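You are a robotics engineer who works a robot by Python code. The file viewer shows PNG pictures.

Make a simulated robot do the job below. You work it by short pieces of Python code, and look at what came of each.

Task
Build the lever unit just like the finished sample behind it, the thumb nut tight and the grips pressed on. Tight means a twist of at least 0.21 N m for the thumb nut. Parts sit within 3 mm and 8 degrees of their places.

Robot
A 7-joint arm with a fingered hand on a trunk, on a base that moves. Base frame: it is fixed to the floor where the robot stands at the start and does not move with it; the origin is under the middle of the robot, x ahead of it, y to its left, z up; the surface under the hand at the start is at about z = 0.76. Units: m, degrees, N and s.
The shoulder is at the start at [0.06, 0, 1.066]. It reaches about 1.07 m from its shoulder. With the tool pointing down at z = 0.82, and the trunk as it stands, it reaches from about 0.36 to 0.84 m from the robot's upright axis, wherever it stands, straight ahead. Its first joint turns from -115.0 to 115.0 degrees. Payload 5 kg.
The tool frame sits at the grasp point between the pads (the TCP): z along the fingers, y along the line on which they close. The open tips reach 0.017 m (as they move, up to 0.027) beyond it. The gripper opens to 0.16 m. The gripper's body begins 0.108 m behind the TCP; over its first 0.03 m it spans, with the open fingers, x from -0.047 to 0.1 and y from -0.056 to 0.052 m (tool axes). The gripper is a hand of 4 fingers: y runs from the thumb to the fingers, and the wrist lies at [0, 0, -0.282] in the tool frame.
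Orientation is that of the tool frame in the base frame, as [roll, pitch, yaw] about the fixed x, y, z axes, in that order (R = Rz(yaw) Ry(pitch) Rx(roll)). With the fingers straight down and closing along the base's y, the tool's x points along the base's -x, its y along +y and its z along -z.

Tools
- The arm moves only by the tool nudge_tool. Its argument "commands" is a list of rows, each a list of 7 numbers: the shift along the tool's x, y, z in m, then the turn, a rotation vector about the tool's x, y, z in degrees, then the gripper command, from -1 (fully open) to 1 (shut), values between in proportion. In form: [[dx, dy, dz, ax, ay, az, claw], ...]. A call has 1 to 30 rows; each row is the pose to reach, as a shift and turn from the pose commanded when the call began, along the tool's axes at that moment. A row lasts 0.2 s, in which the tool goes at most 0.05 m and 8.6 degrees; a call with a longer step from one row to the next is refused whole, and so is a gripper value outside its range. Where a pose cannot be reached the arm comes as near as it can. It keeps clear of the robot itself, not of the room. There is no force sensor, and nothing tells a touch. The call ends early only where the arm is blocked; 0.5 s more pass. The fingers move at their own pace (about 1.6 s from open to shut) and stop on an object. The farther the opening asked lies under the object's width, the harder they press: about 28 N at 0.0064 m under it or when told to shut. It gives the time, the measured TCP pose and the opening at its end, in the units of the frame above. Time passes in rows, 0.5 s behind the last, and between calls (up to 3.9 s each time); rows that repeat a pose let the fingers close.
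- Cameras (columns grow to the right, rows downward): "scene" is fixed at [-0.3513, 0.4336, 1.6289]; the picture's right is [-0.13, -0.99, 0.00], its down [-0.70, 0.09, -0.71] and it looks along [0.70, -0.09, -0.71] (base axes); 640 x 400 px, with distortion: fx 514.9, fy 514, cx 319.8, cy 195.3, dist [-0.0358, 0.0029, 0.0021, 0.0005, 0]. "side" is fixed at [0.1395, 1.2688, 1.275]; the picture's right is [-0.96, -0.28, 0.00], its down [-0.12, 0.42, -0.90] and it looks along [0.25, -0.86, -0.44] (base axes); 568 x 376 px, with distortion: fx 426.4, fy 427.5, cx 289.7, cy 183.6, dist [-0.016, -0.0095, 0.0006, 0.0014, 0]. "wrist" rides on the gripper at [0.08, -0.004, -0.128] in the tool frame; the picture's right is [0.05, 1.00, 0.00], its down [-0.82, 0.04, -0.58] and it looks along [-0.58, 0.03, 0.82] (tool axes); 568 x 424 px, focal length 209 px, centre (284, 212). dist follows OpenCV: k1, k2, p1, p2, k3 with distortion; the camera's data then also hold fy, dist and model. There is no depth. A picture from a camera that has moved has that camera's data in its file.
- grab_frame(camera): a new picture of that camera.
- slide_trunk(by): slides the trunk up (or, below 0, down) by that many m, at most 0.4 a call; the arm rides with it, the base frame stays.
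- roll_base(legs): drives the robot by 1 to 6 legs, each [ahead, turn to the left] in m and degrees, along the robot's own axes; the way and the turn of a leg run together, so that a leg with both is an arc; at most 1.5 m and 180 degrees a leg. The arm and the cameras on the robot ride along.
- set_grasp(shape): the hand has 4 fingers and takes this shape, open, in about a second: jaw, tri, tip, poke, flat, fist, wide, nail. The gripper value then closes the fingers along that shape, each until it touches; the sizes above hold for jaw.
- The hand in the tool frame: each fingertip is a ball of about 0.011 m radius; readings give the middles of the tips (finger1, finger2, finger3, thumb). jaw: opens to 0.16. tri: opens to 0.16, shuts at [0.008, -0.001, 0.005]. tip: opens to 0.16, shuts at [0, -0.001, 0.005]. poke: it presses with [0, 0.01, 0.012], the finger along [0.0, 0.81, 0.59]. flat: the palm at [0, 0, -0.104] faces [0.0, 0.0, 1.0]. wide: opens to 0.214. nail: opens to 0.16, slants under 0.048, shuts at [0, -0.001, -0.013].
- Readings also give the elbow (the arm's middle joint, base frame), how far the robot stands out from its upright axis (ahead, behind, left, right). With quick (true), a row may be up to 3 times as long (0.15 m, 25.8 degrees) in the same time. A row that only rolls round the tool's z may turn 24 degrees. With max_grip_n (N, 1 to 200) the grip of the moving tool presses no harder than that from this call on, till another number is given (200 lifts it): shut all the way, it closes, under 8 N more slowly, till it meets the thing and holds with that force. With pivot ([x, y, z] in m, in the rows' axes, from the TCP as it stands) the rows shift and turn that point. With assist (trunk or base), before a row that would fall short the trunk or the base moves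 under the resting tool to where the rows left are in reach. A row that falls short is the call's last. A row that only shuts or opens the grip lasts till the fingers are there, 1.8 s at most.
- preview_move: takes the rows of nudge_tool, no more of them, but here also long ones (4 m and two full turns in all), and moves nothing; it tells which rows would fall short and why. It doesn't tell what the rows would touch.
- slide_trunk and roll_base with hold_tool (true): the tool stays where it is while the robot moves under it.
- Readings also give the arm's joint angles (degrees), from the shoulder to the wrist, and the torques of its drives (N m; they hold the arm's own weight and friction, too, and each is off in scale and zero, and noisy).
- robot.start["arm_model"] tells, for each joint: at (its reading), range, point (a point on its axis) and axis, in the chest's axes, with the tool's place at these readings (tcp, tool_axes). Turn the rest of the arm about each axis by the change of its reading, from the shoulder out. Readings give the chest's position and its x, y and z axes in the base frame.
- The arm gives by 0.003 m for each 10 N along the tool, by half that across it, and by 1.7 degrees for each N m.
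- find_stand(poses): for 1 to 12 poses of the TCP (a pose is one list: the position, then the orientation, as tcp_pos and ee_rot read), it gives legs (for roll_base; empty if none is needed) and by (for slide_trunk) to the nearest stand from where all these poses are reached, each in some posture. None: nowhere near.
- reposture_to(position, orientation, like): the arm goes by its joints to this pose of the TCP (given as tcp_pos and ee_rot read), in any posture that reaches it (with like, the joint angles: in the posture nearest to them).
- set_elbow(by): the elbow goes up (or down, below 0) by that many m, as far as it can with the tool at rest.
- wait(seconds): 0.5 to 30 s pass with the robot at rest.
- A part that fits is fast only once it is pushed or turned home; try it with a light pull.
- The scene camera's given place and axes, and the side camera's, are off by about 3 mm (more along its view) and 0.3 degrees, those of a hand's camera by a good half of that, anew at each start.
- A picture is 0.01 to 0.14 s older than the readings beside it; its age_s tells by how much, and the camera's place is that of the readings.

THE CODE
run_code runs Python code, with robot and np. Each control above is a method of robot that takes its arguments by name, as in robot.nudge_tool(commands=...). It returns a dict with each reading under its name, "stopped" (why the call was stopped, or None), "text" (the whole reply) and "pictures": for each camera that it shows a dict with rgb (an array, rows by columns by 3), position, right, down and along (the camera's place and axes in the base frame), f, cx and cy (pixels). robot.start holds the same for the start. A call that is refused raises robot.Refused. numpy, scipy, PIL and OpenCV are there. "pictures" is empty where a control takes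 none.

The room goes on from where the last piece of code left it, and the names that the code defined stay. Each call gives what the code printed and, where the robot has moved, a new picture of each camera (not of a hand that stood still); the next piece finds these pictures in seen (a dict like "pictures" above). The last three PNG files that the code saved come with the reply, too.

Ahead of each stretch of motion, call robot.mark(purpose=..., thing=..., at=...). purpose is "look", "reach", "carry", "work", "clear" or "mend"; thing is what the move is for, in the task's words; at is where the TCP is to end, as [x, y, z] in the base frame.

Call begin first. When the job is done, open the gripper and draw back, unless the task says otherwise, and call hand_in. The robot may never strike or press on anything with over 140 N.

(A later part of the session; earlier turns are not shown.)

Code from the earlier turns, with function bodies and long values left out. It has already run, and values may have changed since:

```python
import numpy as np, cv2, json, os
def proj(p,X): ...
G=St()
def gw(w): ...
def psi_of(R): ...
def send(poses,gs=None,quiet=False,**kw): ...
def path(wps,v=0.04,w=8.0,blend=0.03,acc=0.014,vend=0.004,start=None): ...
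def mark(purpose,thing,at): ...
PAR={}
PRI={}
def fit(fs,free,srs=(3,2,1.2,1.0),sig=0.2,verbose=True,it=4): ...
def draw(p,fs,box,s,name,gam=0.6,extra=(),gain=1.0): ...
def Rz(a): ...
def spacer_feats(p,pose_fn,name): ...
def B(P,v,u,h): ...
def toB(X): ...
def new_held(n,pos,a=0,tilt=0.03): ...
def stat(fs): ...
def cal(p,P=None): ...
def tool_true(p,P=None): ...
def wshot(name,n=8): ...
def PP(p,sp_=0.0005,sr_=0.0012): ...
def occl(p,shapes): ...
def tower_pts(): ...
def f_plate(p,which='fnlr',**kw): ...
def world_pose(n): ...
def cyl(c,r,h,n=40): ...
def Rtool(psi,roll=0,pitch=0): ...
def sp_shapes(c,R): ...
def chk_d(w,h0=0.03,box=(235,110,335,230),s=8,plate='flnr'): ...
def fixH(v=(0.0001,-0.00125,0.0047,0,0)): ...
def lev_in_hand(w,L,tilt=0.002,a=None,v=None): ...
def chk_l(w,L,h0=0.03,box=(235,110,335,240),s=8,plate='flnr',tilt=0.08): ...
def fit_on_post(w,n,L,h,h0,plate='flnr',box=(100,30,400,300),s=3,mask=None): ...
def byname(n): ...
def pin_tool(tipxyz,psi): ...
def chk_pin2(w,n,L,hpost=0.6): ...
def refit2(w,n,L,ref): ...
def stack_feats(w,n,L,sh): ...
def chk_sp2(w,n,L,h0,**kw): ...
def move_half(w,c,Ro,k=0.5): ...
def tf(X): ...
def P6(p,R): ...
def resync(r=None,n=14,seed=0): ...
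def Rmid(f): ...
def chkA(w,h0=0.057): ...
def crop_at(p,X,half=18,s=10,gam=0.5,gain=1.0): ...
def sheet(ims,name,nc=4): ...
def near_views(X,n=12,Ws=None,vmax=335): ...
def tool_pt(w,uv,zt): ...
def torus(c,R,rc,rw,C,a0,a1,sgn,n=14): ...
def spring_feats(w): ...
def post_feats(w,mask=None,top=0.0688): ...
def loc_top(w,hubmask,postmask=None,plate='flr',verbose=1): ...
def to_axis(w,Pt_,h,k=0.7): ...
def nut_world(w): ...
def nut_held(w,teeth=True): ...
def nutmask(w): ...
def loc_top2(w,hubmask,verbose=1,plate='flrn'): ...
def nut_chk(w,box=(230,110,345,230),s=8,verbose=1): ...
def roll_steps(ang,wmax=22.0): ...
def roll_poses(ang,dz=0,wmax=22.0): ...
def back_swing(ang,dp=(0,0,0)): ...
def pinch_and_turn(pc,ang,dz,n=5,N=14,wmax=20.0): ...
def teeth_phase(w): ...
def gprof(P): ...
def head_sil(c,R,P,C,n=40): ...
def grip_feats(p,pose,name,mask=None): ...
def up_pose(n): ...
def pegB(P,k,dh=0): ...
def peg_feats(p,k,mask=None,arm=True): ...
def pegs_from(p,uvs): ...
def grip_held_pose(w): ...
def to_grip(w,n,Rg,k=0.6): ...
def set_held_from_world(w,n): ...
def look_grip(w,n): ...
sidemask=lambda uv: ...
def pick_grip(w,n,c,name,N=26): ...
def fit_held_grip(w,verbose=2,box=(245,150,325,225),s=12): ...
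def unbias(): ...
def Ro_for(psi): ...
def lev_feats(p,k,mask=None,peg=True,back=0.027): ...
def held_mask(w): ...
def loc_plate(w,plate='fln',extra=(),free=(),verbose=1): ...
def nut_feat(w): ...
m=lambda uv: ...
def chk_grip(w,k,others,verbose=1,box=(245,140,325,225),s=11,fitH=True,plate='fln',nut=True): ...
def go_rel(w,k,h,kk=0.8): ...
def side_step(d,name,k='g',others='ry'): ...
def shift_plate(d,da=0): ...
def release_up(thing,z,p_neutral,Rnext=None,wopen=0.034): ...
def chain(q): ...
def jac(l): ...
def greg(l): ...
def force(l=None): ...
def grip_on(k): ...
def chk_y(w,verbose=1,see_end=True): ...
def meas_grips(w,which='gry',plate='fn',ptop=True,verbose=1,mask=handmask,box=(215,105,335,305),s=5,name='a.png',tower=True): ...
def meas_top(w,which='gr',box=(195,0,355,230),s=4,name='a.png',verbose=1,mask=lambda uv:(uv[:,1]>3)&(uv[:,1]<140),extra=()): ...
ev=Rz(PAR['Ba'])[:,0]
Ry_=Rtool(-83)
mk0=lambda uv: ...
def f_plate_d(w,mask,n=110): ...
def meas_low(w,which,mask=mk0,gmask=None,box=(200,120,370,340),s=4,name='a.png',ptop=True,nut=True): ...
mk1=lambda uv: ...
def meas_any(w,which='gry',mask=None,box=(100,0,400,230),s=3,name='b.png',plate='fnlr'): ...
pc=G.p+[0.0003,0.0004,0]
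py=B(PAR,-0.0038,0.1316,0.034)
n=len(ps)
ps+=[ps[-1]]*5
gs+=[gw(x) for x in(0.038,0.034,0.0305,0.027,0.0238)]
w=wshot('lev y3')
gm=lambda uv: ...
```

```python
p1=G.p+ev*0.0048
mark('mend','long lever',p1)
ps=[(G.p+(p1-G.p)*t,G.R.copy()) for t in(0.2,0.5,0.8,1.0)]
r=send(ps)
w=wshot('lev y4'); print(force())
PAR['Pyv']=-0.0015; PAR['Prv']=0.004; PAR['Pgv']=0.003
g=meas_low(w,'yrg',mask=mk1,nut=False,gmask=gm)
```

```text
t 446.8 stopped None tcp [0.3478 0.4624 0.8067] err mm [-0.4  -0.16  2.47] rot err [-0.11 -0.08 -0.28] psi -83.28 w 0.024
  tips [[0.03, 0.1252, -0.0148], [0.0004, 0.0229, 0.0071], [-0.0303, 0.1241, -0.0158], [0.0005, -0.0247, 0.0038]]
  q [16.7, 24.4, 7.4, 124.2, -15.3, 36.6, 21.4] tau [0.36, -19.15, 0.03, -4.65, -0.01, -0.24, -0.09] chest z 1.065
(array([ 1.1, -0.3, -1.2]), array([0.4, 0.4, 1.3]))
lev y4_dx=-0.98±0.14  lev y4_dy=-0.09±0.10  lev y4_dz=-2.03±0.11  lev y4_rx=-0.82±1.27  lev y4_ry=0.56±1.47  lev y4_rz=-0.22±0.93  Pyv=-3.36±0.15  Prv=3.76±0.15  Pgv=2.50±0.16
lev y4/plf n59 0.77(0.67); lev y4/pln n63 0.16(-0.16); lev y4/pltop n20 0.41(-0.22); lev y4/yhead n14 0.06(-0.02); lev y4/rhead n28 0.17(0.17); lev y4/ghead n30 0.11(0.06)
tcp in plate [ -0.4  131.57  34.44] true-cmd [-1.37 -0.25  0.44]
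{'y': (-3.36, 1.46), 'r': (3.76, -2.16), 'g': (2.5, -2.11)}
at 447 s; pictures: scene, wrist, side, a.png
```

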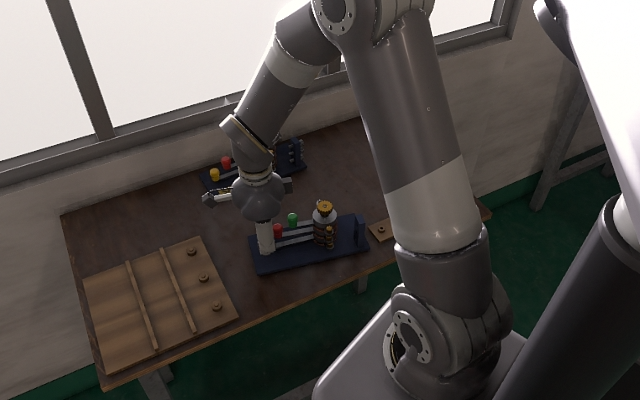

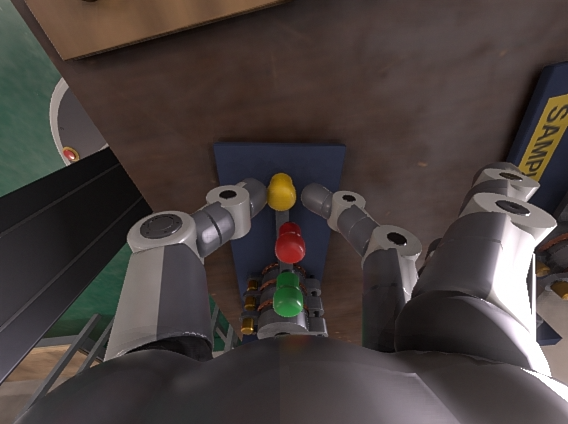

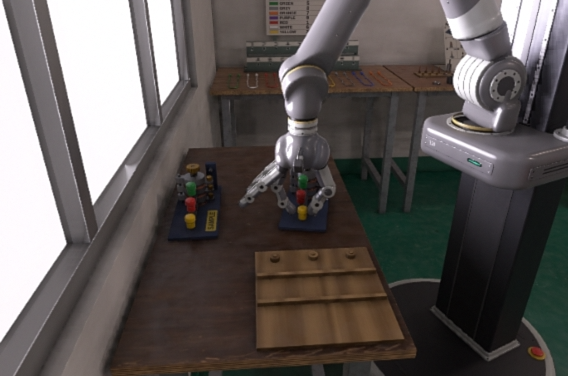

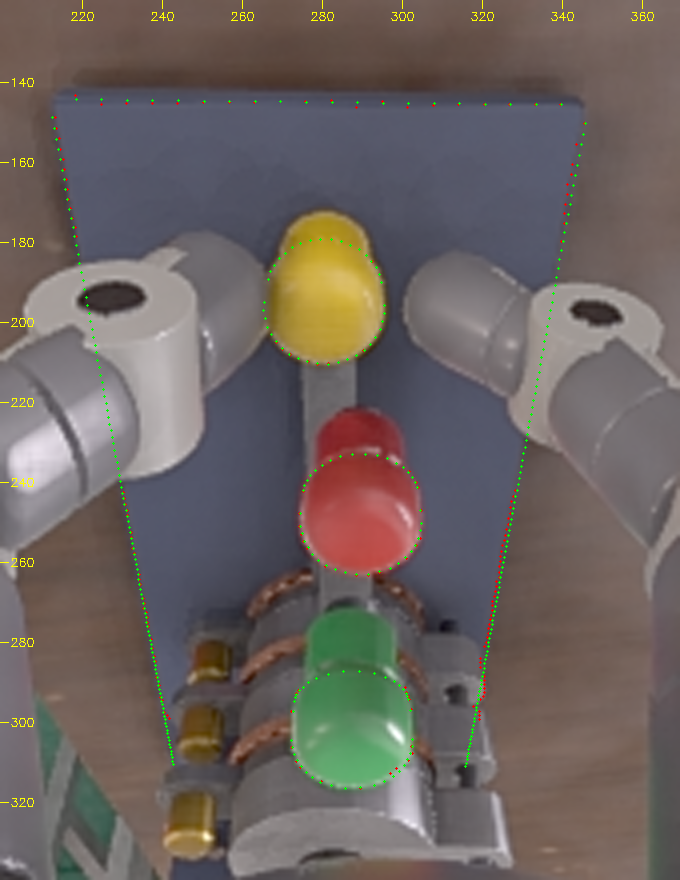

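```python
p1=G.p+ev*0.0021
mark('mend','long lever',p1)
ps=[(G.p+(p1-G.p)*t,G.R.copy()) for t in(0.35,0.7,1.0)]
r=send(ps)
w=wshot('lev y5'); print(force())
PAR['Pyv']=-0.001; PAR['Prv']=0.005; PAR['Pgv']=0.0035
g=meas_low(w,'yrg',mask=mk1,nut=False,gmask=gm)
```

```text
t 448.2 stopped None tcp [0.35   0.4622 0.8054] err mm [-0.35 -0.69  1.13] rot err [ 0.06 -0.12 -0.26] psi -83.26 w 0.0225
  tips [[0.03, 0.1252, -0.0148], [0.0004, 0.0229, 0.0071], [-0.0303, 0.1241, -0.0158], [0.0005, -0.0247, 0.0038]]
  q [16.9, 24.7, 7.4, 123.8, -15.4, 36.8, 21.1] tau [0.27, -18.76, 0.0, -4.97, -0.15, -0.2, -0.13] chest z 1.065
(array([ 1.2, -0.8, -1.4]), array([0.4, 0.4, 1.3]))
lev y5_dx=-0.62±0.12  lev y5_dy=-0.29±0.10  lev y5_dz=-0.95±0.11  lev y5_rx=-1.31±1.25  lev y5_ry=0.50±1.48  lev y5_rz=0.85±0.86  Pyv=-0.70±0.14  Prv=5.03±0.14  Pgv=2.87±0.16
lev y5/plf n51 0.84(0.76); lev y5/pln n62 0.20(-0.15); lev y5/pltop n20 0.54(-0.42); lev y5/yhead n13 0.13(-0.01); lev y5/rhead n28 0.20(0.20); lev y5/ghead n28 0.12(0.00)
tcp in plate [  1.99 130.79  34.18] true-cmd [-0.97 -0.98  0.18]
{'y': (-0.7, 0.3), 'r': (5.03, -2.88), 'g': (2.87, -2.43)}
at 448 s; pictures: scene, wrist, side, a.png
```

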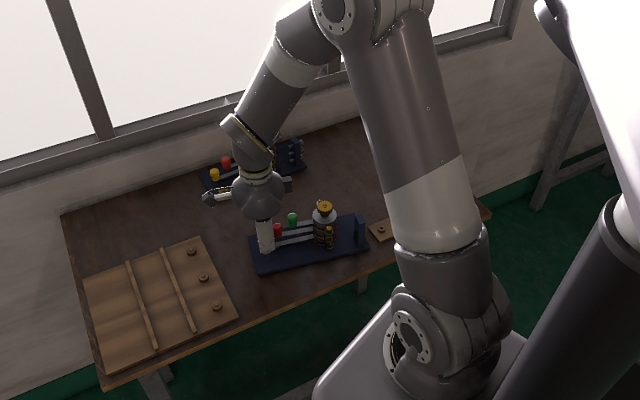

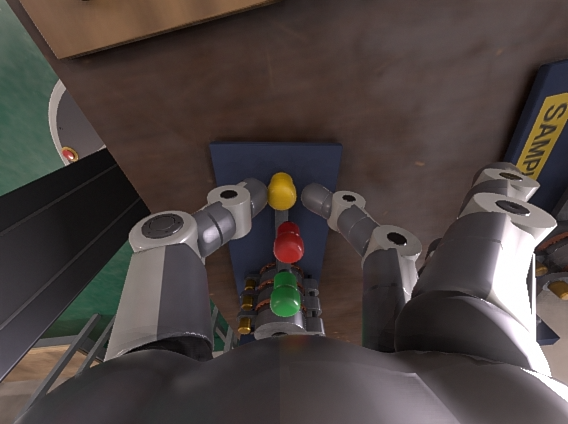

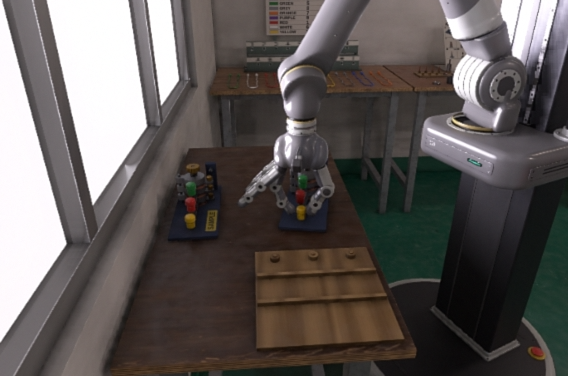

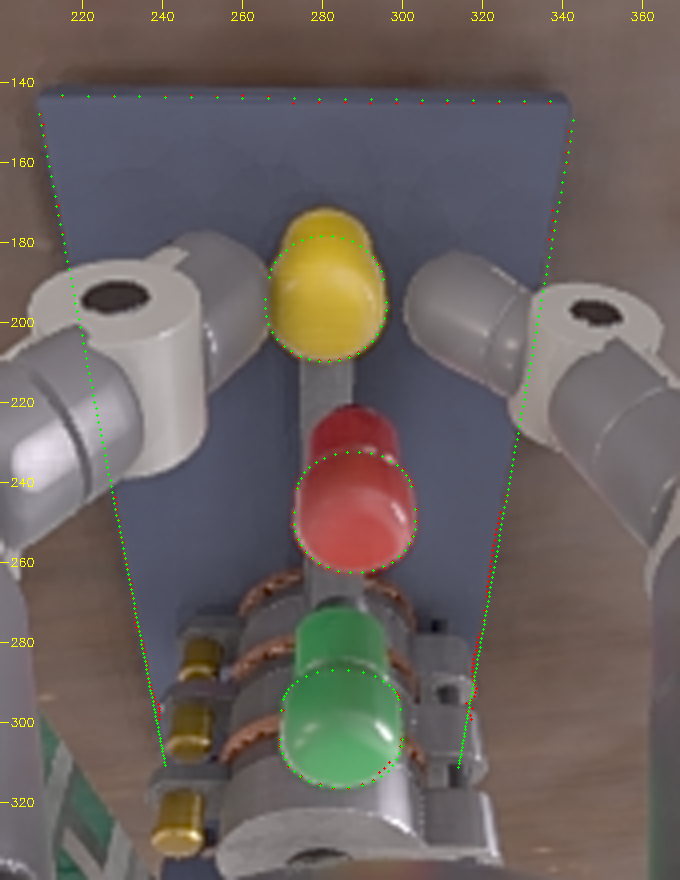

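```python
pr0=B(PAR,0.003,0.0999,0.057); pr1=B(PAR,-0.0038,0.0999,0.057)
mark('mend','mid lever',pr1)
ps=[(G.p.copy(),G.R.copy())]*2+path([(pr0,Ry_)],v=0.018,vend=0.003)
n=len(ps); gs=[gw(0.032),gw(0.040)]+[gw(0.040)]*(n-4)+[gw(0.036),gw(0.032)]
ps+=[(pr0+(pr1-pr0)*t,Ry_) for t in(0.0,0.2,0.45,0.7,0.9,1.0)]; gs+=[gw(0.032)]*6
r=send(ps,gs)
w=wshot('lev r1'); print(force())
PAR['Prv']=0.001; PAR['Pgv']=0.001
mk2=lambda uv:(uv[:,1]<178)|((uv[:,1]>242)&(uv[:,1]<280))
g=meas_low(w,'yrg',mask=mk2,nut=False,gmask=gm,box=(200,90,370,330))
```

```text
t 452.3 stopped None tcp [0.3474 0.43   0.8286] err mm [-1.12 -0.56  1.31] rot err [ 0.08 -0.18 -0.2 ] psi -83.20 w 0.0328
  tips [[0.0303, 0.1214, -0.0136], [0.0003, 0.028, 0.0058], [-0.0294, 0.1256, -0.0152], [-0.0004, -0.0292, 0.0038]]
  q [20.7, 19.9, 7.5, 126.8, -14.7, 38.8, 16.0] tau [-0.61, -18.16, 1.13, -3.94, 0.2, 0.15, -0.12] chest z 1.065
(array([-1. ,  0.8, -0.5]), array([0.4, 0.5, 1.3]))
lev r1_dx=-0.44±0.12  lev r1_dy=-0.74±0.07  lev r1_dz=-1.66±0.09  lev r1_rx=-0.76±1.28  lev r1_ry=0.20±1.48  lev r1_rz=-1.02±0.74  Pyv=-1.60±0.10  Prv=1.11±0.14  Pgv=0.26±0.15
lev r1/plf n57 0.49(0.41); lev r1/pln n65 0.19(-0.18); lev r1/pltop n20 0.78(0.76); lev r1/yhead n29 0.08(0.03); lev r1/rhead n14 0.25(0.17); lev r1/ghead n28 0.08(0.04)
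tcp in plate [-5.55 98.86 56.65] true-cmd [-1.56 -1.3  -0.35]
{'y': (-1.6, 0.7), 'r': (1.11, -0.64), 'g': (0.26, -0.22)}
at 452 s; pictures: scene, wrist, side, a.png
```

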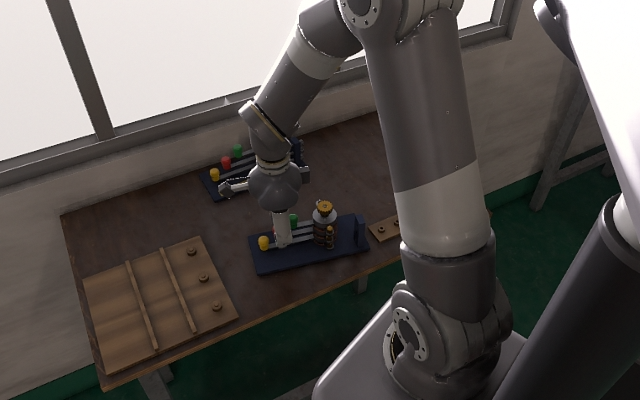

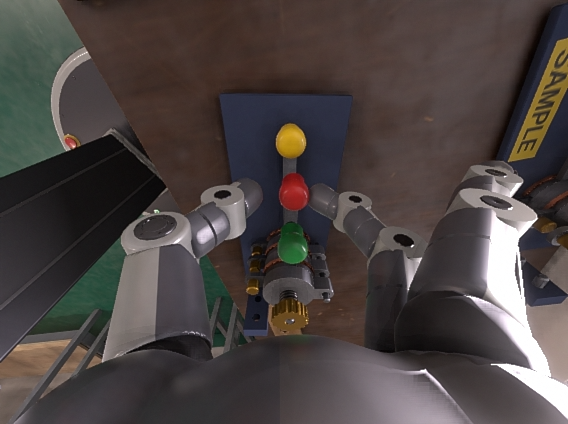

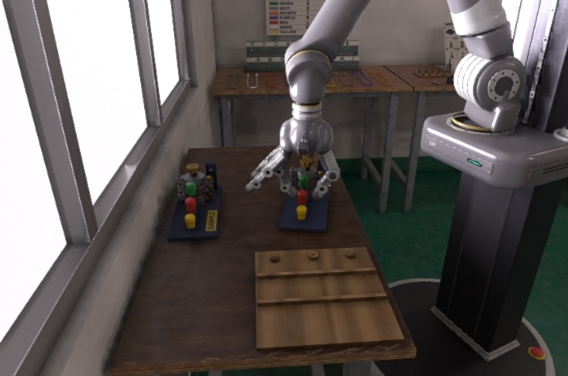

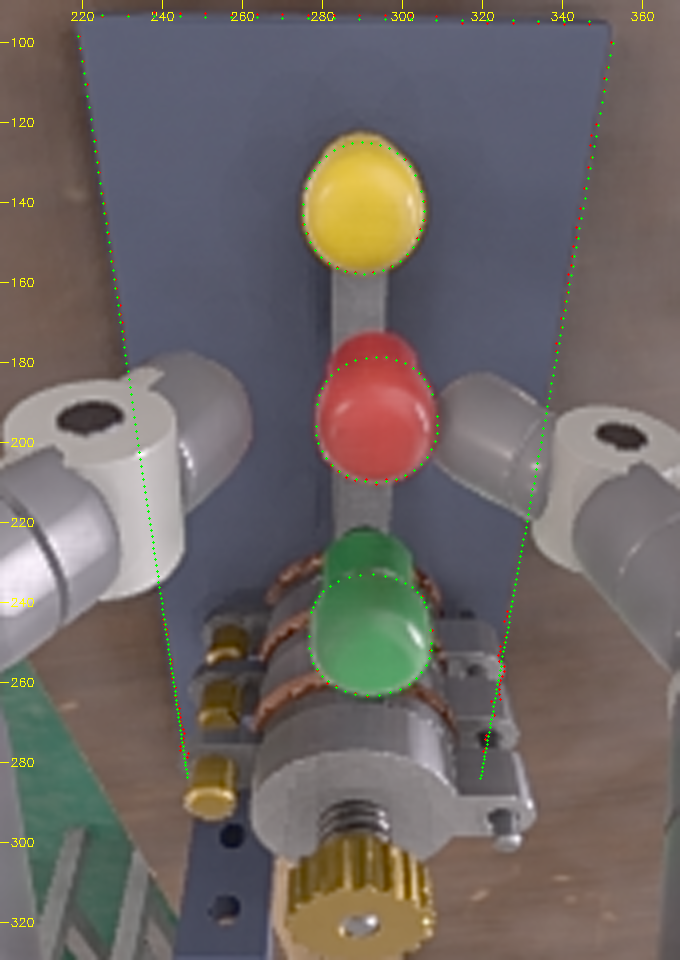

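```python
p1=G.p-ev*0.0017
mark('mend','mid lever',p1)
ps=[(G.p+(p1-G.p)*t,G.R.copy()) for t in(0.35,0.7,1.0)]
r=send(ps)
w=wshot('lev r2'); print(force())
PAR['Prv']=-0.0006; PAR['Pgv']=-0.0005
g=meas_low(w,'yrg',mask=mk2,nut=False,gmask=gm,box=(200,90,370,330))
```

```text
t 453.1 stopped None tcp [0.3452 0.4295 0.8284] err mm [-1.6  -0.73  1.15] rot err [-0.07 -0.1  -0.31] psi -83.31 w 0.0321
  tips [[0.0303, 0.1214, -0.0136], [-0.0004, 0.0275, 0.007], [-0.0294, 0.1256, -0.0152], [-0.0004, -0.0292, 0.0038]]
  q [20.6, 19.8, 7.5, 127.0, -14.7, 38.6, 16.2] tau [-0.64, -17.57, 0.76, -3.83, 0.27, 0.23, -0.09] chest z 1.065
(array([-1.3,  0.7, -1.1]), array([0.4, 0.5, 1.3]))
lev r2_dx=0.43±0.12  lev r2_dy=-0.14±0.07  lev r2_dz=-1.51±0.09  lev r2_rx=0.31±1.30  lev r2_ry=0.20±1.48  lev r2_rz=0.54±0.77  Pyv=-2.12±0.11  Prv=-0.29±0.15  Pgv=0.11±0.15
lev r2/plf n51 0.53(0.47); lev r2/pln n66 0.17(-0.15); lev r2/pltop n19 0.77(-0.33); lev r2/yhead n29 0.07(0.04); lev r2/rhead n13 0.11(0.11); lev r2/ghead n29 0.12(0.06)
tcp in plate [-6.8  99.23 56.65] true-cmd [-1.17 -0.87 -0.35]
{'y': (-2.12, 0.92), 'r': (-0.29, 0.17), 'g': (0.11, -0.09)}
at 453 s; pictures: scene, wrist, side, a.png
```

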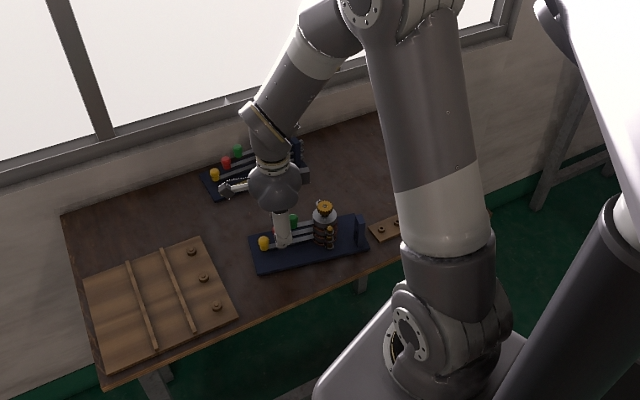

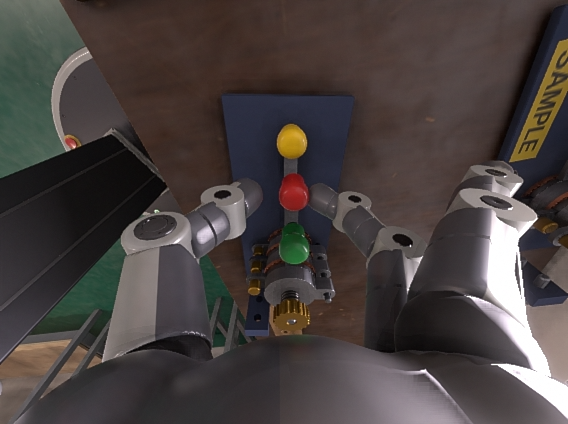

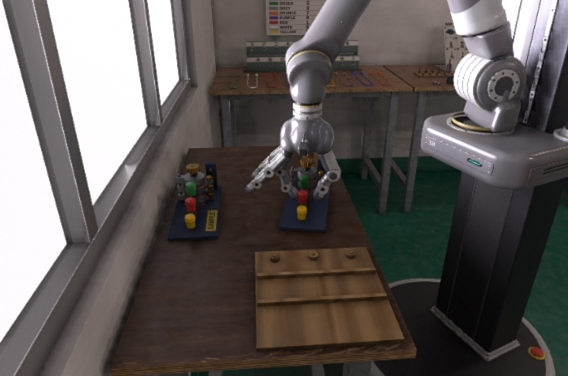

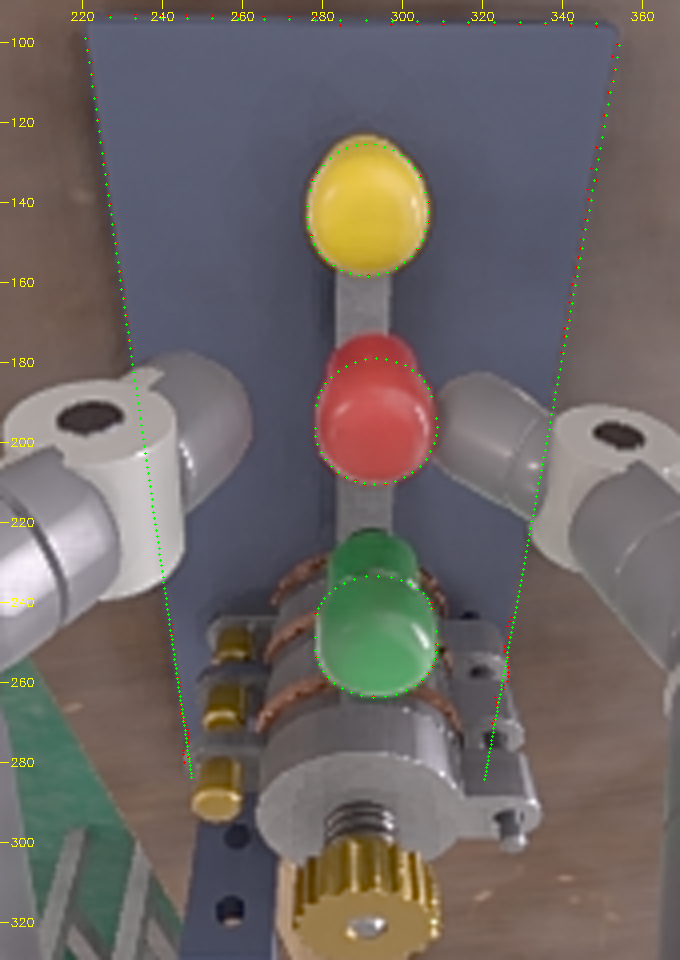

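```python
pg0=B(PAR,0.0,0.0678,0.080); Rg_=Rtool(-81)
pgA=B(PAR,-0.0092,0.0673,0.080); pgB=B(PAR,0.0022,0.0678,0.080)
mark('mend','short lever',pgB)
ps=[(G.p+ev*0.001,G.R.copy()),(G.p+ev*0.003,G.R.copy())]; ps+=path([(pg0,Rg_)],v=0.018,vend=0.003,start=ps[-1])
n=len(ps); gs=[gw(0.036),gw(0.040)]+[gw(0.040)]*(n-4)+[gw(0.036),gw(0.032)]
ps+=[(pg0+(pgA-pg0)*t,Rg_) for t in(0.0,0.2,0.5,0.8,1.0,1.0)]; gs+=[gw(0.027)]*6
ps+=[(pgA+(pgB-pgA)*t,Rg_) for t in(0.2,0.45,0.7,0.88,1.0)]; gs+=[gw(0.027)]*5
r=send(ps,gs)
w=wshot('lev g1'); print(force())
PAR['Pgv']=-0.002
mk3=lambda uv:(uv[:,1]<178)
g=meas_low(w,'yrg',mask=mk3,nut=True,gmask=gm,box=(200,20,370,290))
```

```text
t 457.3 stopped None tcp [0.3592 0.4011 0.8509] err mm [-0.35  1.29  0.61] rot err [ 0.07 -0.14  0.26] psi -80.74 w 0.027
  tips [[0.0305, 0.1251, -0.0155], [-0.0002, 0.0234, 0.0063], [-0.0298, 0.1225, -0.0113], [0.0, -0.0276, 0.0046]]
  q [25.0, 16.8, 7.4, 126.7, -14.5, 42.5, 7.1] tau [0.31, -17.1, 0.35, -5.6, 0.08, -0.25, -0.1] chest z 1.065
(array([ 0.9,  0.2, -1.4]), array([0.4, 0.4, 1.3]))
lev g1_dx=-0.37±0.09  lev g1_dy=-0.96±0.06  lev g1_dz=-1.50±0.09  lev g1_rx=-0.55±1.04  lev g1_ry=0.37±1.12  lev g1_rz=-0.17±0.99  Pyv=-2.60±0.09  Prv=-0.70±0.09  Pgv=-3.39±0.12
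lev g1/plf n45 0.64(0.64); lev g1/pln n53 0.17(-0.17); lev g1/pltop n15 0.46(-0.46); lev g1/nutbore n16 0.17(-0.04); lev g1/yhead n40 0.06(-0.03); lev g1/rhead n30 0.15(0.01); lev g1/ghead n14 0.16(0.16)
tcp in plate [ 1.54 68.25 79.11] true-cmd [-0.72  0.34 -0.89]
{'y': (-2.6, 1.13), 'r': (-0.7, 0.4), 'g': (-3.39, 2.87)}
at 457 s; pictures: scene, wrist, side, a.png
```

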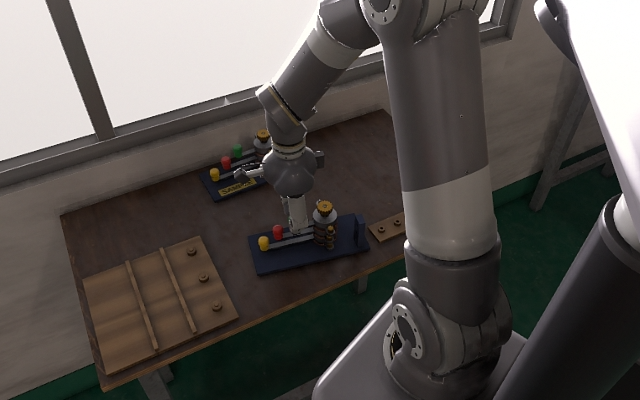

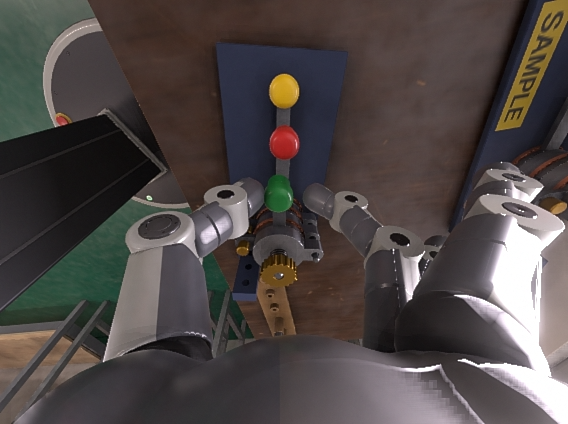

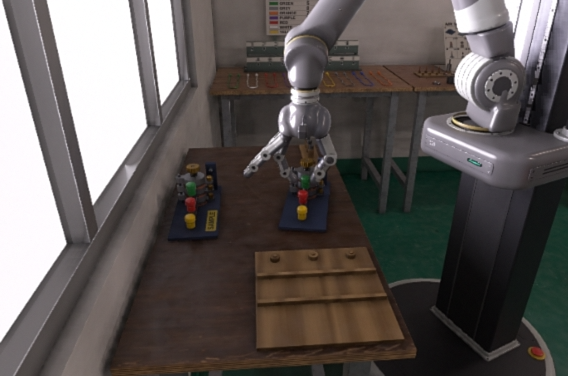

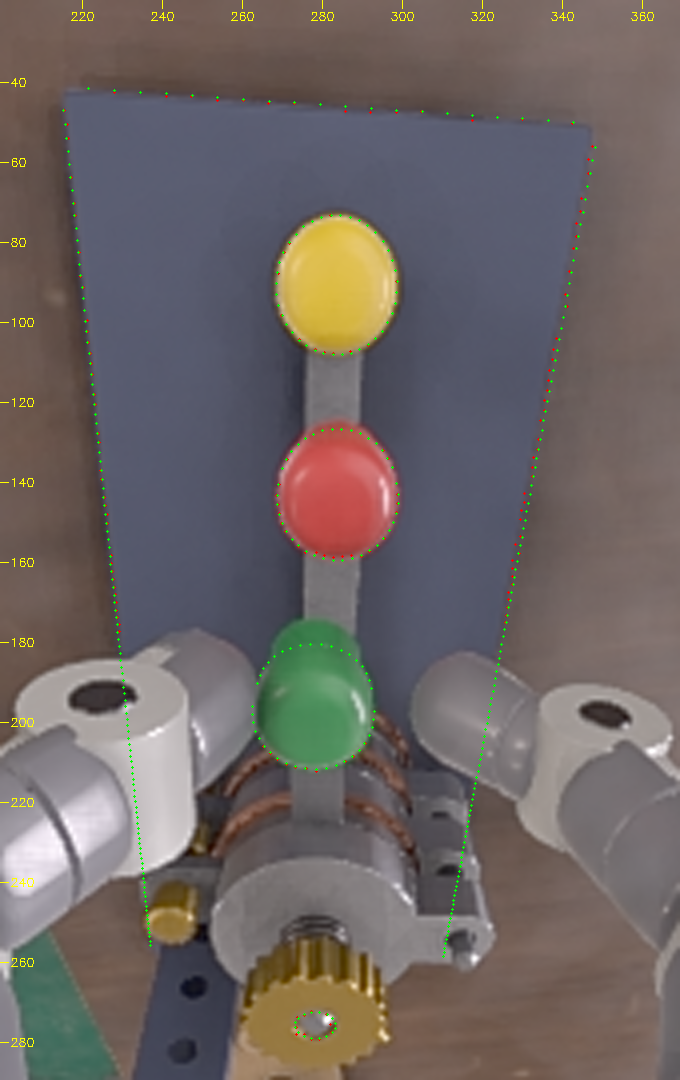

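```python
def spA(w,mask=None,name=None,box=None):
    PAR['Ax'],PAR['Ay'],PAR['Aa']=PAR['Bx'],PAR['By'],PAR['Ba']
    for k,s_ in(('Ax',0.001),('Ay',0.001),('Aa',0.05)): PRI[k]=(PAR[k],s_)
    s=spacer_feats(w,world_pose('A'),'A'); s=[s[0],s[3]]
    m=occl(w,[np.vstack(cyl(B(PAR,0,0,0.095),0.0165,0.017)),np.vstack(cyl(B(PAR,0.035,0,0.077),0.003,0.008))]+[np.vstack(cyl(pegB(PAR,'g',0.028),0.0112,0.028))])
    for f in s: f.mask=mask or m
    fit(s,['Ax','Ay','Aa'],srs=(2,1.5,1),verbose=0); stat(s)
    c=toB([PAR['Ax'],PAR['Ay'],PAR['Az']])*1e3; a=np.degrees(PAR['Aa']-PAR['Ba'])
    print(w['name'],'A centre',c[:2].round(2),'yaw',round(a,2),'lug u',round(c[1]+35*np.radians(a),2))
    return draw(w,s,box,6,None)
def m_for(w):
    q=cal(w); hs=[cv2.convexHull(proj(q,X).astype(np.float32)) for X in(np.vstack(cyl(B(PAR,0,0,0.095),0.0165,0.017)),np.vstack(cyl(B(PAR,0.035,0,0.077),0.003,0.008)),np.vstack(cyl(pegB(PAR,'g',0.028),0.0112,0.028)))]
    return lambda uv:np.all([[cv2.pointPolygonTest(h,(float(u),float(v)),True)<-1.5 for u,v in uv] for h in hs],0)
ims=[]
for n in['after yellow','lev r1','lev r2','lev g1']:
    w_=byname(n); uv=proj(cal(w_),[B(PAR,0.005,0,0.069)])[0].astype(int)
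    ims.append(spA(w_,m_for(w_),box=(uv[0]-45,uv[1]-35,uv[0]+45,uv[1]+35)))
sheet(ims,'a.png',2)
```

```text
after yellow/Ahub n30 0.12(-0.03); after yellow/Alug n8 0.08(0.06)
after yellow A centre [-0.25  1.26] yaw -0.66 lug u 0.85
lev r1/Ahub n29 0.14(0.11); lev r1/Alug n9 0.39(0.39)
lev r1 A centre [-0.61  1.35] yaw 1.13 lug u 2.04
lev r2/Ahub n30 0.09(0.02); lev r2/Alug n9 0.25(0.25)
lev r2 A centre [-0.45  1.09] yaw 1.91 lug u 2.26
lev g1/Ahub n29 0.14(0.07); lev g1/Alug n8 0.39(0.39)
lev g1 A centre [-0.24  0.82] yaw 1.51 lug u 1.74
at 457 s; pictures: a.png
```

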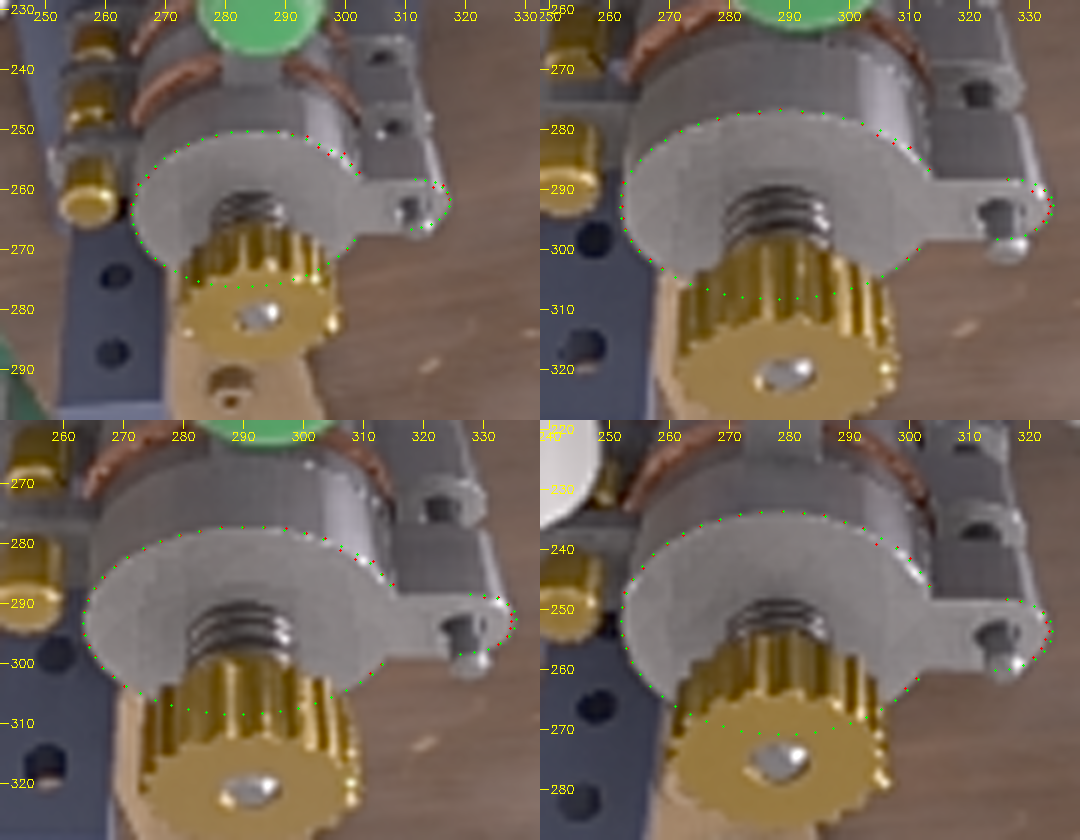

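```python
p1=G.p+ev*0.0014
mark('mend','short lever',p1)
ps=[(G.p+(p1-G.p)*t,G.R.copy()) for t in(0.35,0.7,1.0)]
r=send(ps)
w=wshot('lev g2'); print(force())
PAR['Pgv']=-0.002
g=meas_low(w,'yrg',mask=mk3,nut=True,gmask=gm,box=(200,20,370,290))
_=spA(w,m_for(w),box=(240,220,330,290))
```

```text
t 458.3 stopped None tcp [0.3598 0.3988 0.8508] err mm [-1.15 -1.15  0.57] rot err [ 0.18 -0.19  0.22] psi -80.78 w 0.0268
  tips [[0.0305, 0.1251, -0.0155], [-0.0002, 0.0234, 0.0063], [-0.0304, 0.1251, -0.0147], [-0.0002, -0.0254, 0.0043]]
  q [25.2, 16.8, 7.3, 126.6, -14.5, 42.4, 7.0] tau [0.68, -17.53, 0.27, -5.39, 0.11, -0.23, -0.19] chest z 1.065
(array([ 0.8,  0.1, -1. ]), array([0.4, 0.4, 1.3]))
lev g2_dx=-0.08±0.09  lev g2_dy=0.31±0.06  lev g2_dz=-1.60±0.09  lev g2_rx=-0.95±1.03  lev g2_ry=1.21±1.12  lev g2_rz=0.18±1.00  Pyv=-2.06±0.09  Prv=-0.10±0.09  Pgv=-1.37±0.11
lev g2/plf n42 0.50(0.50); lev g2/pln n53 0.23(-0.23); lev g2/pltop n18 0.46(-0.46); lev g2/nutbore n16 0.18(-0.10); lev g2/yhead n40 0.08(-0.05); lev g2/rhead n28 0.19(0.05); lev g2/ghead n14 0.09(0.07)
tcp in plate [ 2.25 67.17 78.98] true-cmd [-1.23 -0.84 -1.02]
{'y': (-2.06, 0.9), 'r': (-0.1, 0.06), 'g': (-1.37, 1.15)}
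lev g2/Ahub n30 0.18(0.13); lev g2/Alug n9 0.27(0.27)
lev g2 A centre [-0.07  0.76] yaw -0.29 lug u 0.58
at 458 s; pictures: scene, wrist, side, a.png
```

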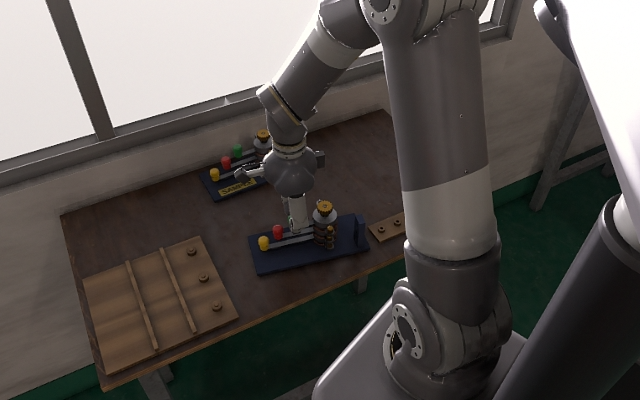

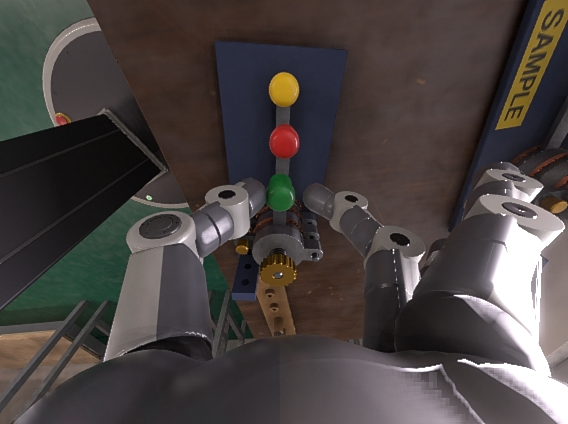

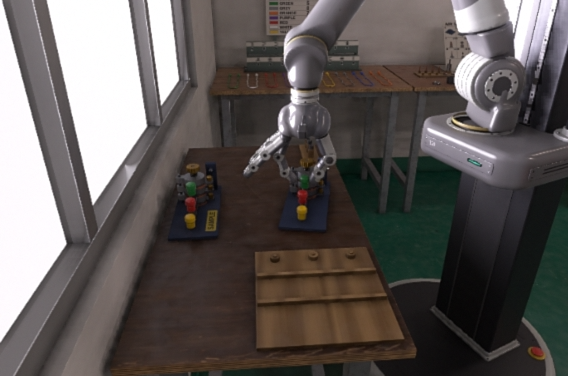

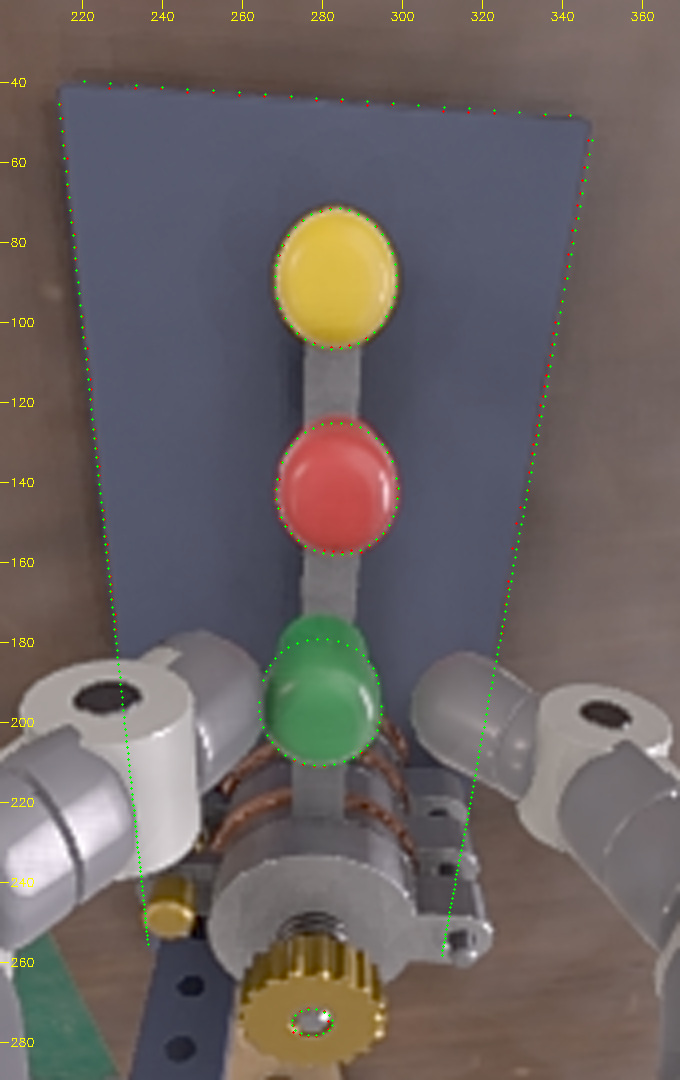

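```python
pn=B(PAR,0.0004,0.0003,0.0978)
mark('mend','thumb nut',pn)
p0=B(PAR,0.0,0.0678,0.080)
ps=[(G.p-ev*0.001,G.R.copy()),(p0,G.R.copy())]+path([(B(PAR,0.0,0.036,0.100),Rtool(-80)),(pn,Rtool(-40))],v=0.022,blend=0.010,start=(p0,G.R))
n=len(ps); gs=[gw(0.036),gw(0.046)]+[gw(0.054)]*(n-4)+[gw(0.050),gw(0.046)]
for (p,R),g_ in zip(ps,gs):
    hw=(1-g_)*0.04; f=toB(p+R@[0,hw+0.011,0.006])*1e3; t=toB(p+R@[0,-hw-0.013,0.004])*1e3
    print((toB(p)*1e3).round(0),round(psi_of(R)),'finger',f.round(0),round(np.hypot(*f[:2])),'thumb',t.round(0),round(np.hypot(*t[:2])))
r=send(ps,gs,max_grip_n=28)
w=wshot('nut again 3'); print(force())
new_held('H',[0,0,0.0036],0,0.002)
g=nut_chk(w,box=(170,60,400,240),s=4)
print(teeth_phase(w))
```

```text
[ 3. 68. 80.] -81 finger [32. 68. 74.] 75 thumb [-28.  68.  76.] 74
[ 0. 68. 80.] -81 finger [34. 68. 74.] 76 thumb [-36.  68.  76.] 77
[-0. 58. 86.] -81 finger [38. 58. 80.] 69 thumb [-40.  58.  82.] 70
[ 0. 41. 97.] -80 finger [38. 41. 91.] 56 thumb [-40.  40.  93.] 57
[  0.  30. 100.] -73 finger [38. 35. 94.] 51 thumb [-40.  24.  96.] 46
[ 0. 23. 99.] -66 finger [37. 33. 93.] 50 thumb [-38.  13.  95.] 40
[ 0. 17. 99.] -58 finger [35. 31. 93.] 47 thumb [-37.   1.  95.] 37
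[ 0. 10. 98.] -51 finger [33. 29. 92.] 44 thumb [-34. -10.  94.] 36
[ 0.  3. 98.] -44 finger [29. 25. 92.] 38 thumb [-30. -20.  94.] 36
[ 0.  0. 98.] -40 finger [26. 23. 92.] 34 thumb [-27. -23.  94.] 36
t 460.8 stopped None tcp [0.3667 0.3318 0.8687] err mm [-1.7  -1.    0.61] rot err [-0.23  0.04  0.31] psi -39.69 w 0.0435
  tips [[0.0304, 0.1197, -0.012], [-0.0002, 0.0306, 0.006], [-0.0301, 0.12, -0.0104], [0.0003, -0.0329, 0.0044]]
  q [37.8, 13.2, 11.1, 128.6, -16.0, 45.0, -43.1] tau [-0.64, -16.0, 0.55, -5.17, 0.02, 0.14, -0.06] chest z 1.065
(array([-0.5, -0.3, -0.5]), array([0.4, 0.4, 1.3]))
Hx=-1.78±0.47  Hy=1.44±0.06  Hz=3.42±0.76
nut again 3_dx=-0.85±0.09  nut again 3_dy=1.49±0.09  nut again 3_dz=-1.44±0.27  nut again 3_rx=-0.58±1.05  nut again 3_ry=-1.29±0.98  nut again 3_rz=-1.00±0.98
nut again 3/plf n23 0.39(0.39); nut again 3/pll n11 0.24(0.24); nut again 3/plr n0 0.00(0.00); nut again 3/pln n34 0.24(0.08); nut again 3/ttoptu0 n0 0.00(0.00); nut again 3/ttoptu1 n0 0.00(0.00); nut again 3/ttopv1 n0 0.00(0.00); nut again 3/ttopv-1 n0 0.00(0.00); nut again 3/Ahub n20 0.11(0.04); nut again 3/Alug n0 0.00(0.00)
true-cmd [-2.551   0.4891 -0.8269]
nut top [ 0.21  0.78 93.55] bottom [ 0.21  0.71 77.55]
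[6.2 6. ]
at 461 s; pictures: scene, wrist, side, a.png
```

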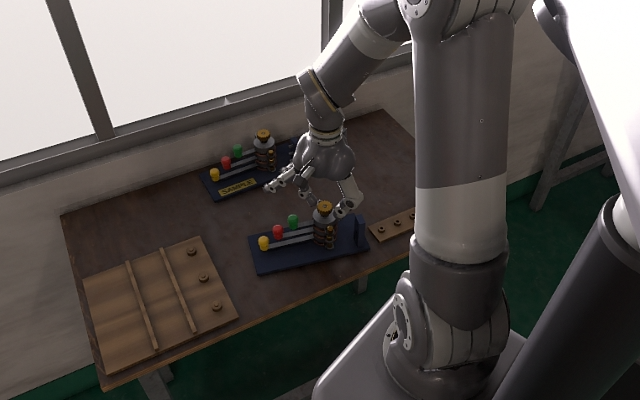

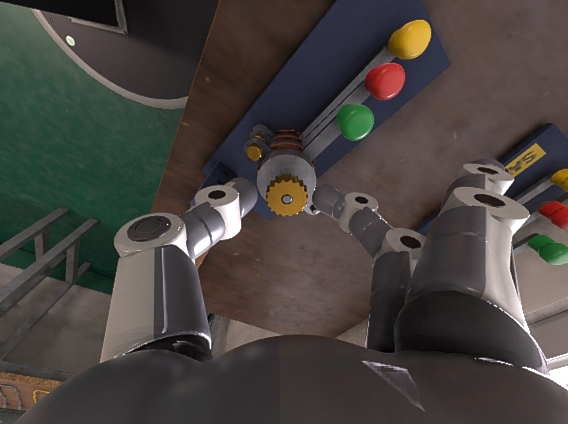

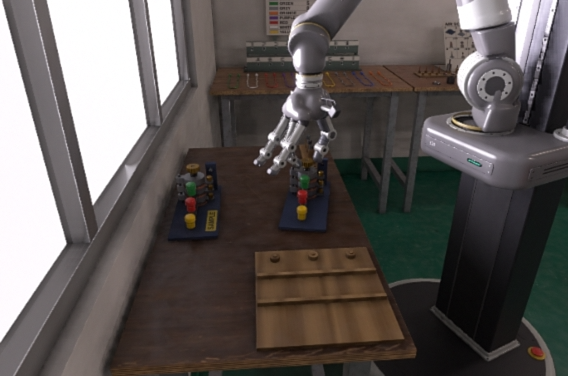

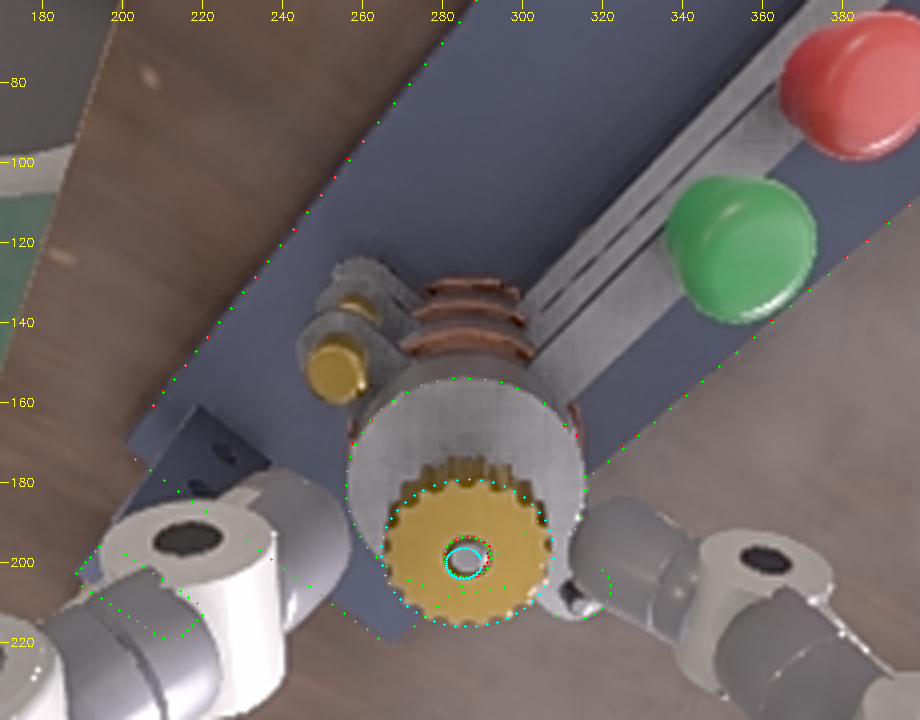

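```python
pc=G.p+[0.0014,0.0001,0.0]
mark('work','thumb nut',pc)
R0_=Rtool(-44)
A=roll_steps(-135,14)
ps=[(pc,R0_)]*9+[(pc+[0,0,-0.0005*a/-135],Rz(np.radians(a))@R0_) for a in A]
r=send(ps,1,max_grip_n=28)
w=wshot('nut retight 1'); print(force())
new_held('H',[0,0,0.0036],0,0.002)
g=nut_chk(w,box=(120,60,400,240),s=4,verbose=0)
print(teeth_phase(w), PAR['Hx'],PAR['Hy'])
```

```text
t 465.4 stopped None tcp [0.3694 0.333  0.8675] err mm [-0.39  0.04 -0.11] rot err [ 0.01 -0.03  0.09] psi -178.91 w 0.0253
  tips [[0.0299, 0.0958, 0.0034], [-0.0003, 0.0234, 0.006], [-0.0303, 0.1001, 0.0033], [-0.0002, -0.0254, 0.004]]
  q [18.3, 13.5, -10.0, 128.3, -8.0, 44.6, 88.9] tau [0.18, -15.77, -0.78, -4.4, 0.08, 0.59, 0.0] chest z 1.065
(array([-2.2,  0.1, -0.6]), array([0.4, 0.4, 1.3]))
nut top [-0.02  1.07 95.18] bottom [ 0.    1.06 79.18]
[19.4 19.4] -0.0015953252986185523 0.00030823313092418695
at 465 s; pictures: scene, wrist, side, a.png
```

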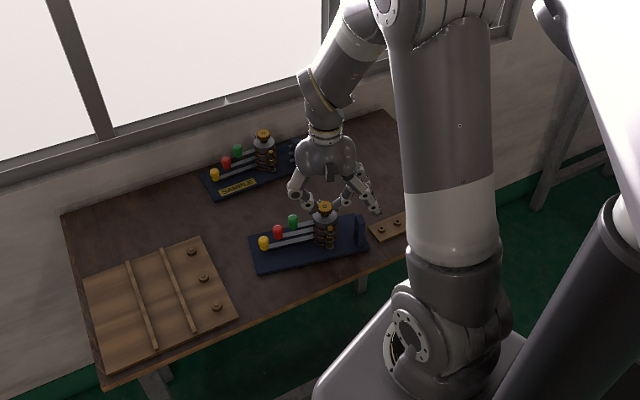

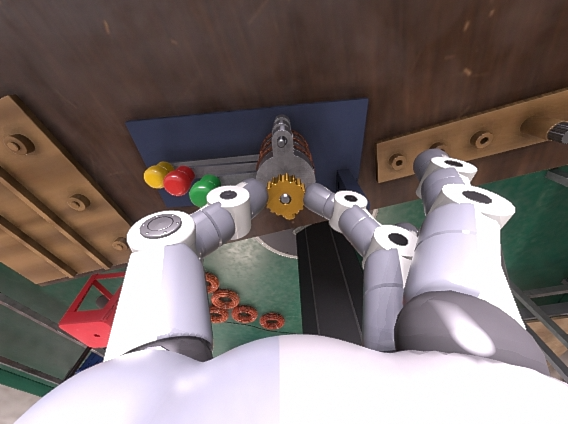

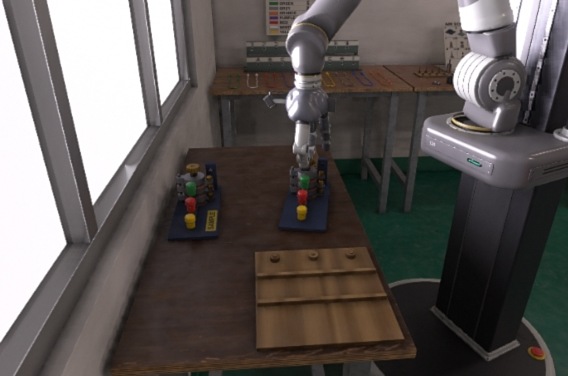

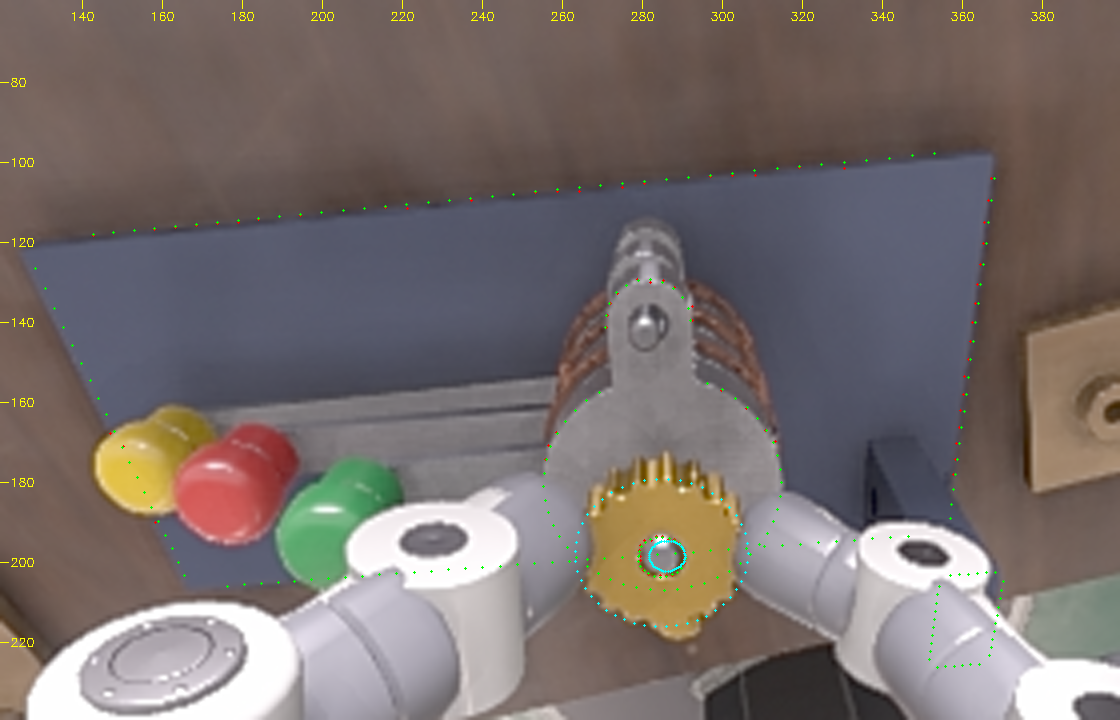

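```python
mark('work','thumb nut',G.p)
A=roll_steps(-50,11); p0=G.p.copy(); R0_=G.R.copy(); dp=np.array([-0.0003,-0.0008,-0.0002])
ps=[(p0+dp*a/-50,Rz(np.radians(a))@R0_) for a in A]
r=send(ps,1)
w=wshot('nut retight 2'); print(force())
new_held('H',[0,0,0.0036],0,0.002)
g=nut_chk(w,box=(160,60,400,280),s=4,verbose=0)
print(teeth_phase(w), PAR['Hx'],PAR['Hy'])
```

```text
t 466.9 stopped None tcp [0.3716 0.3296 0.8669] err mm [ 2.05 -2.5  -0.44] rot err [-0.23 -0.18  0.58] psi 131.58 w 0.0252
  tips [[0.0299, 0.0958, 0.0034], [-0.0003, 0.0234, 0.006], [-0.0303, 0.1001, 0.0033], [-0.0002, -0.0254, 0.004]]
  q [9.9, 14.0, -19.4, 128.2, -4.7, 44.8, 134.9] tau [-2.08, -15.49, -0.04, -4.11, 1.14, 1.64, 0.36] chest z 1.0649
(array([-5. ,  5.3,  1.3]), array([0.4, 0.4, 1.3]))
nut top [ 3.87 -3.4  94.62] bottom [ 3.92 -3.46 78.62]
[ 0.4 15.2] 0.0009068920861645258 -0.000750861279296738
at 467 s; pictures: scene, wrist, side, a.png
```

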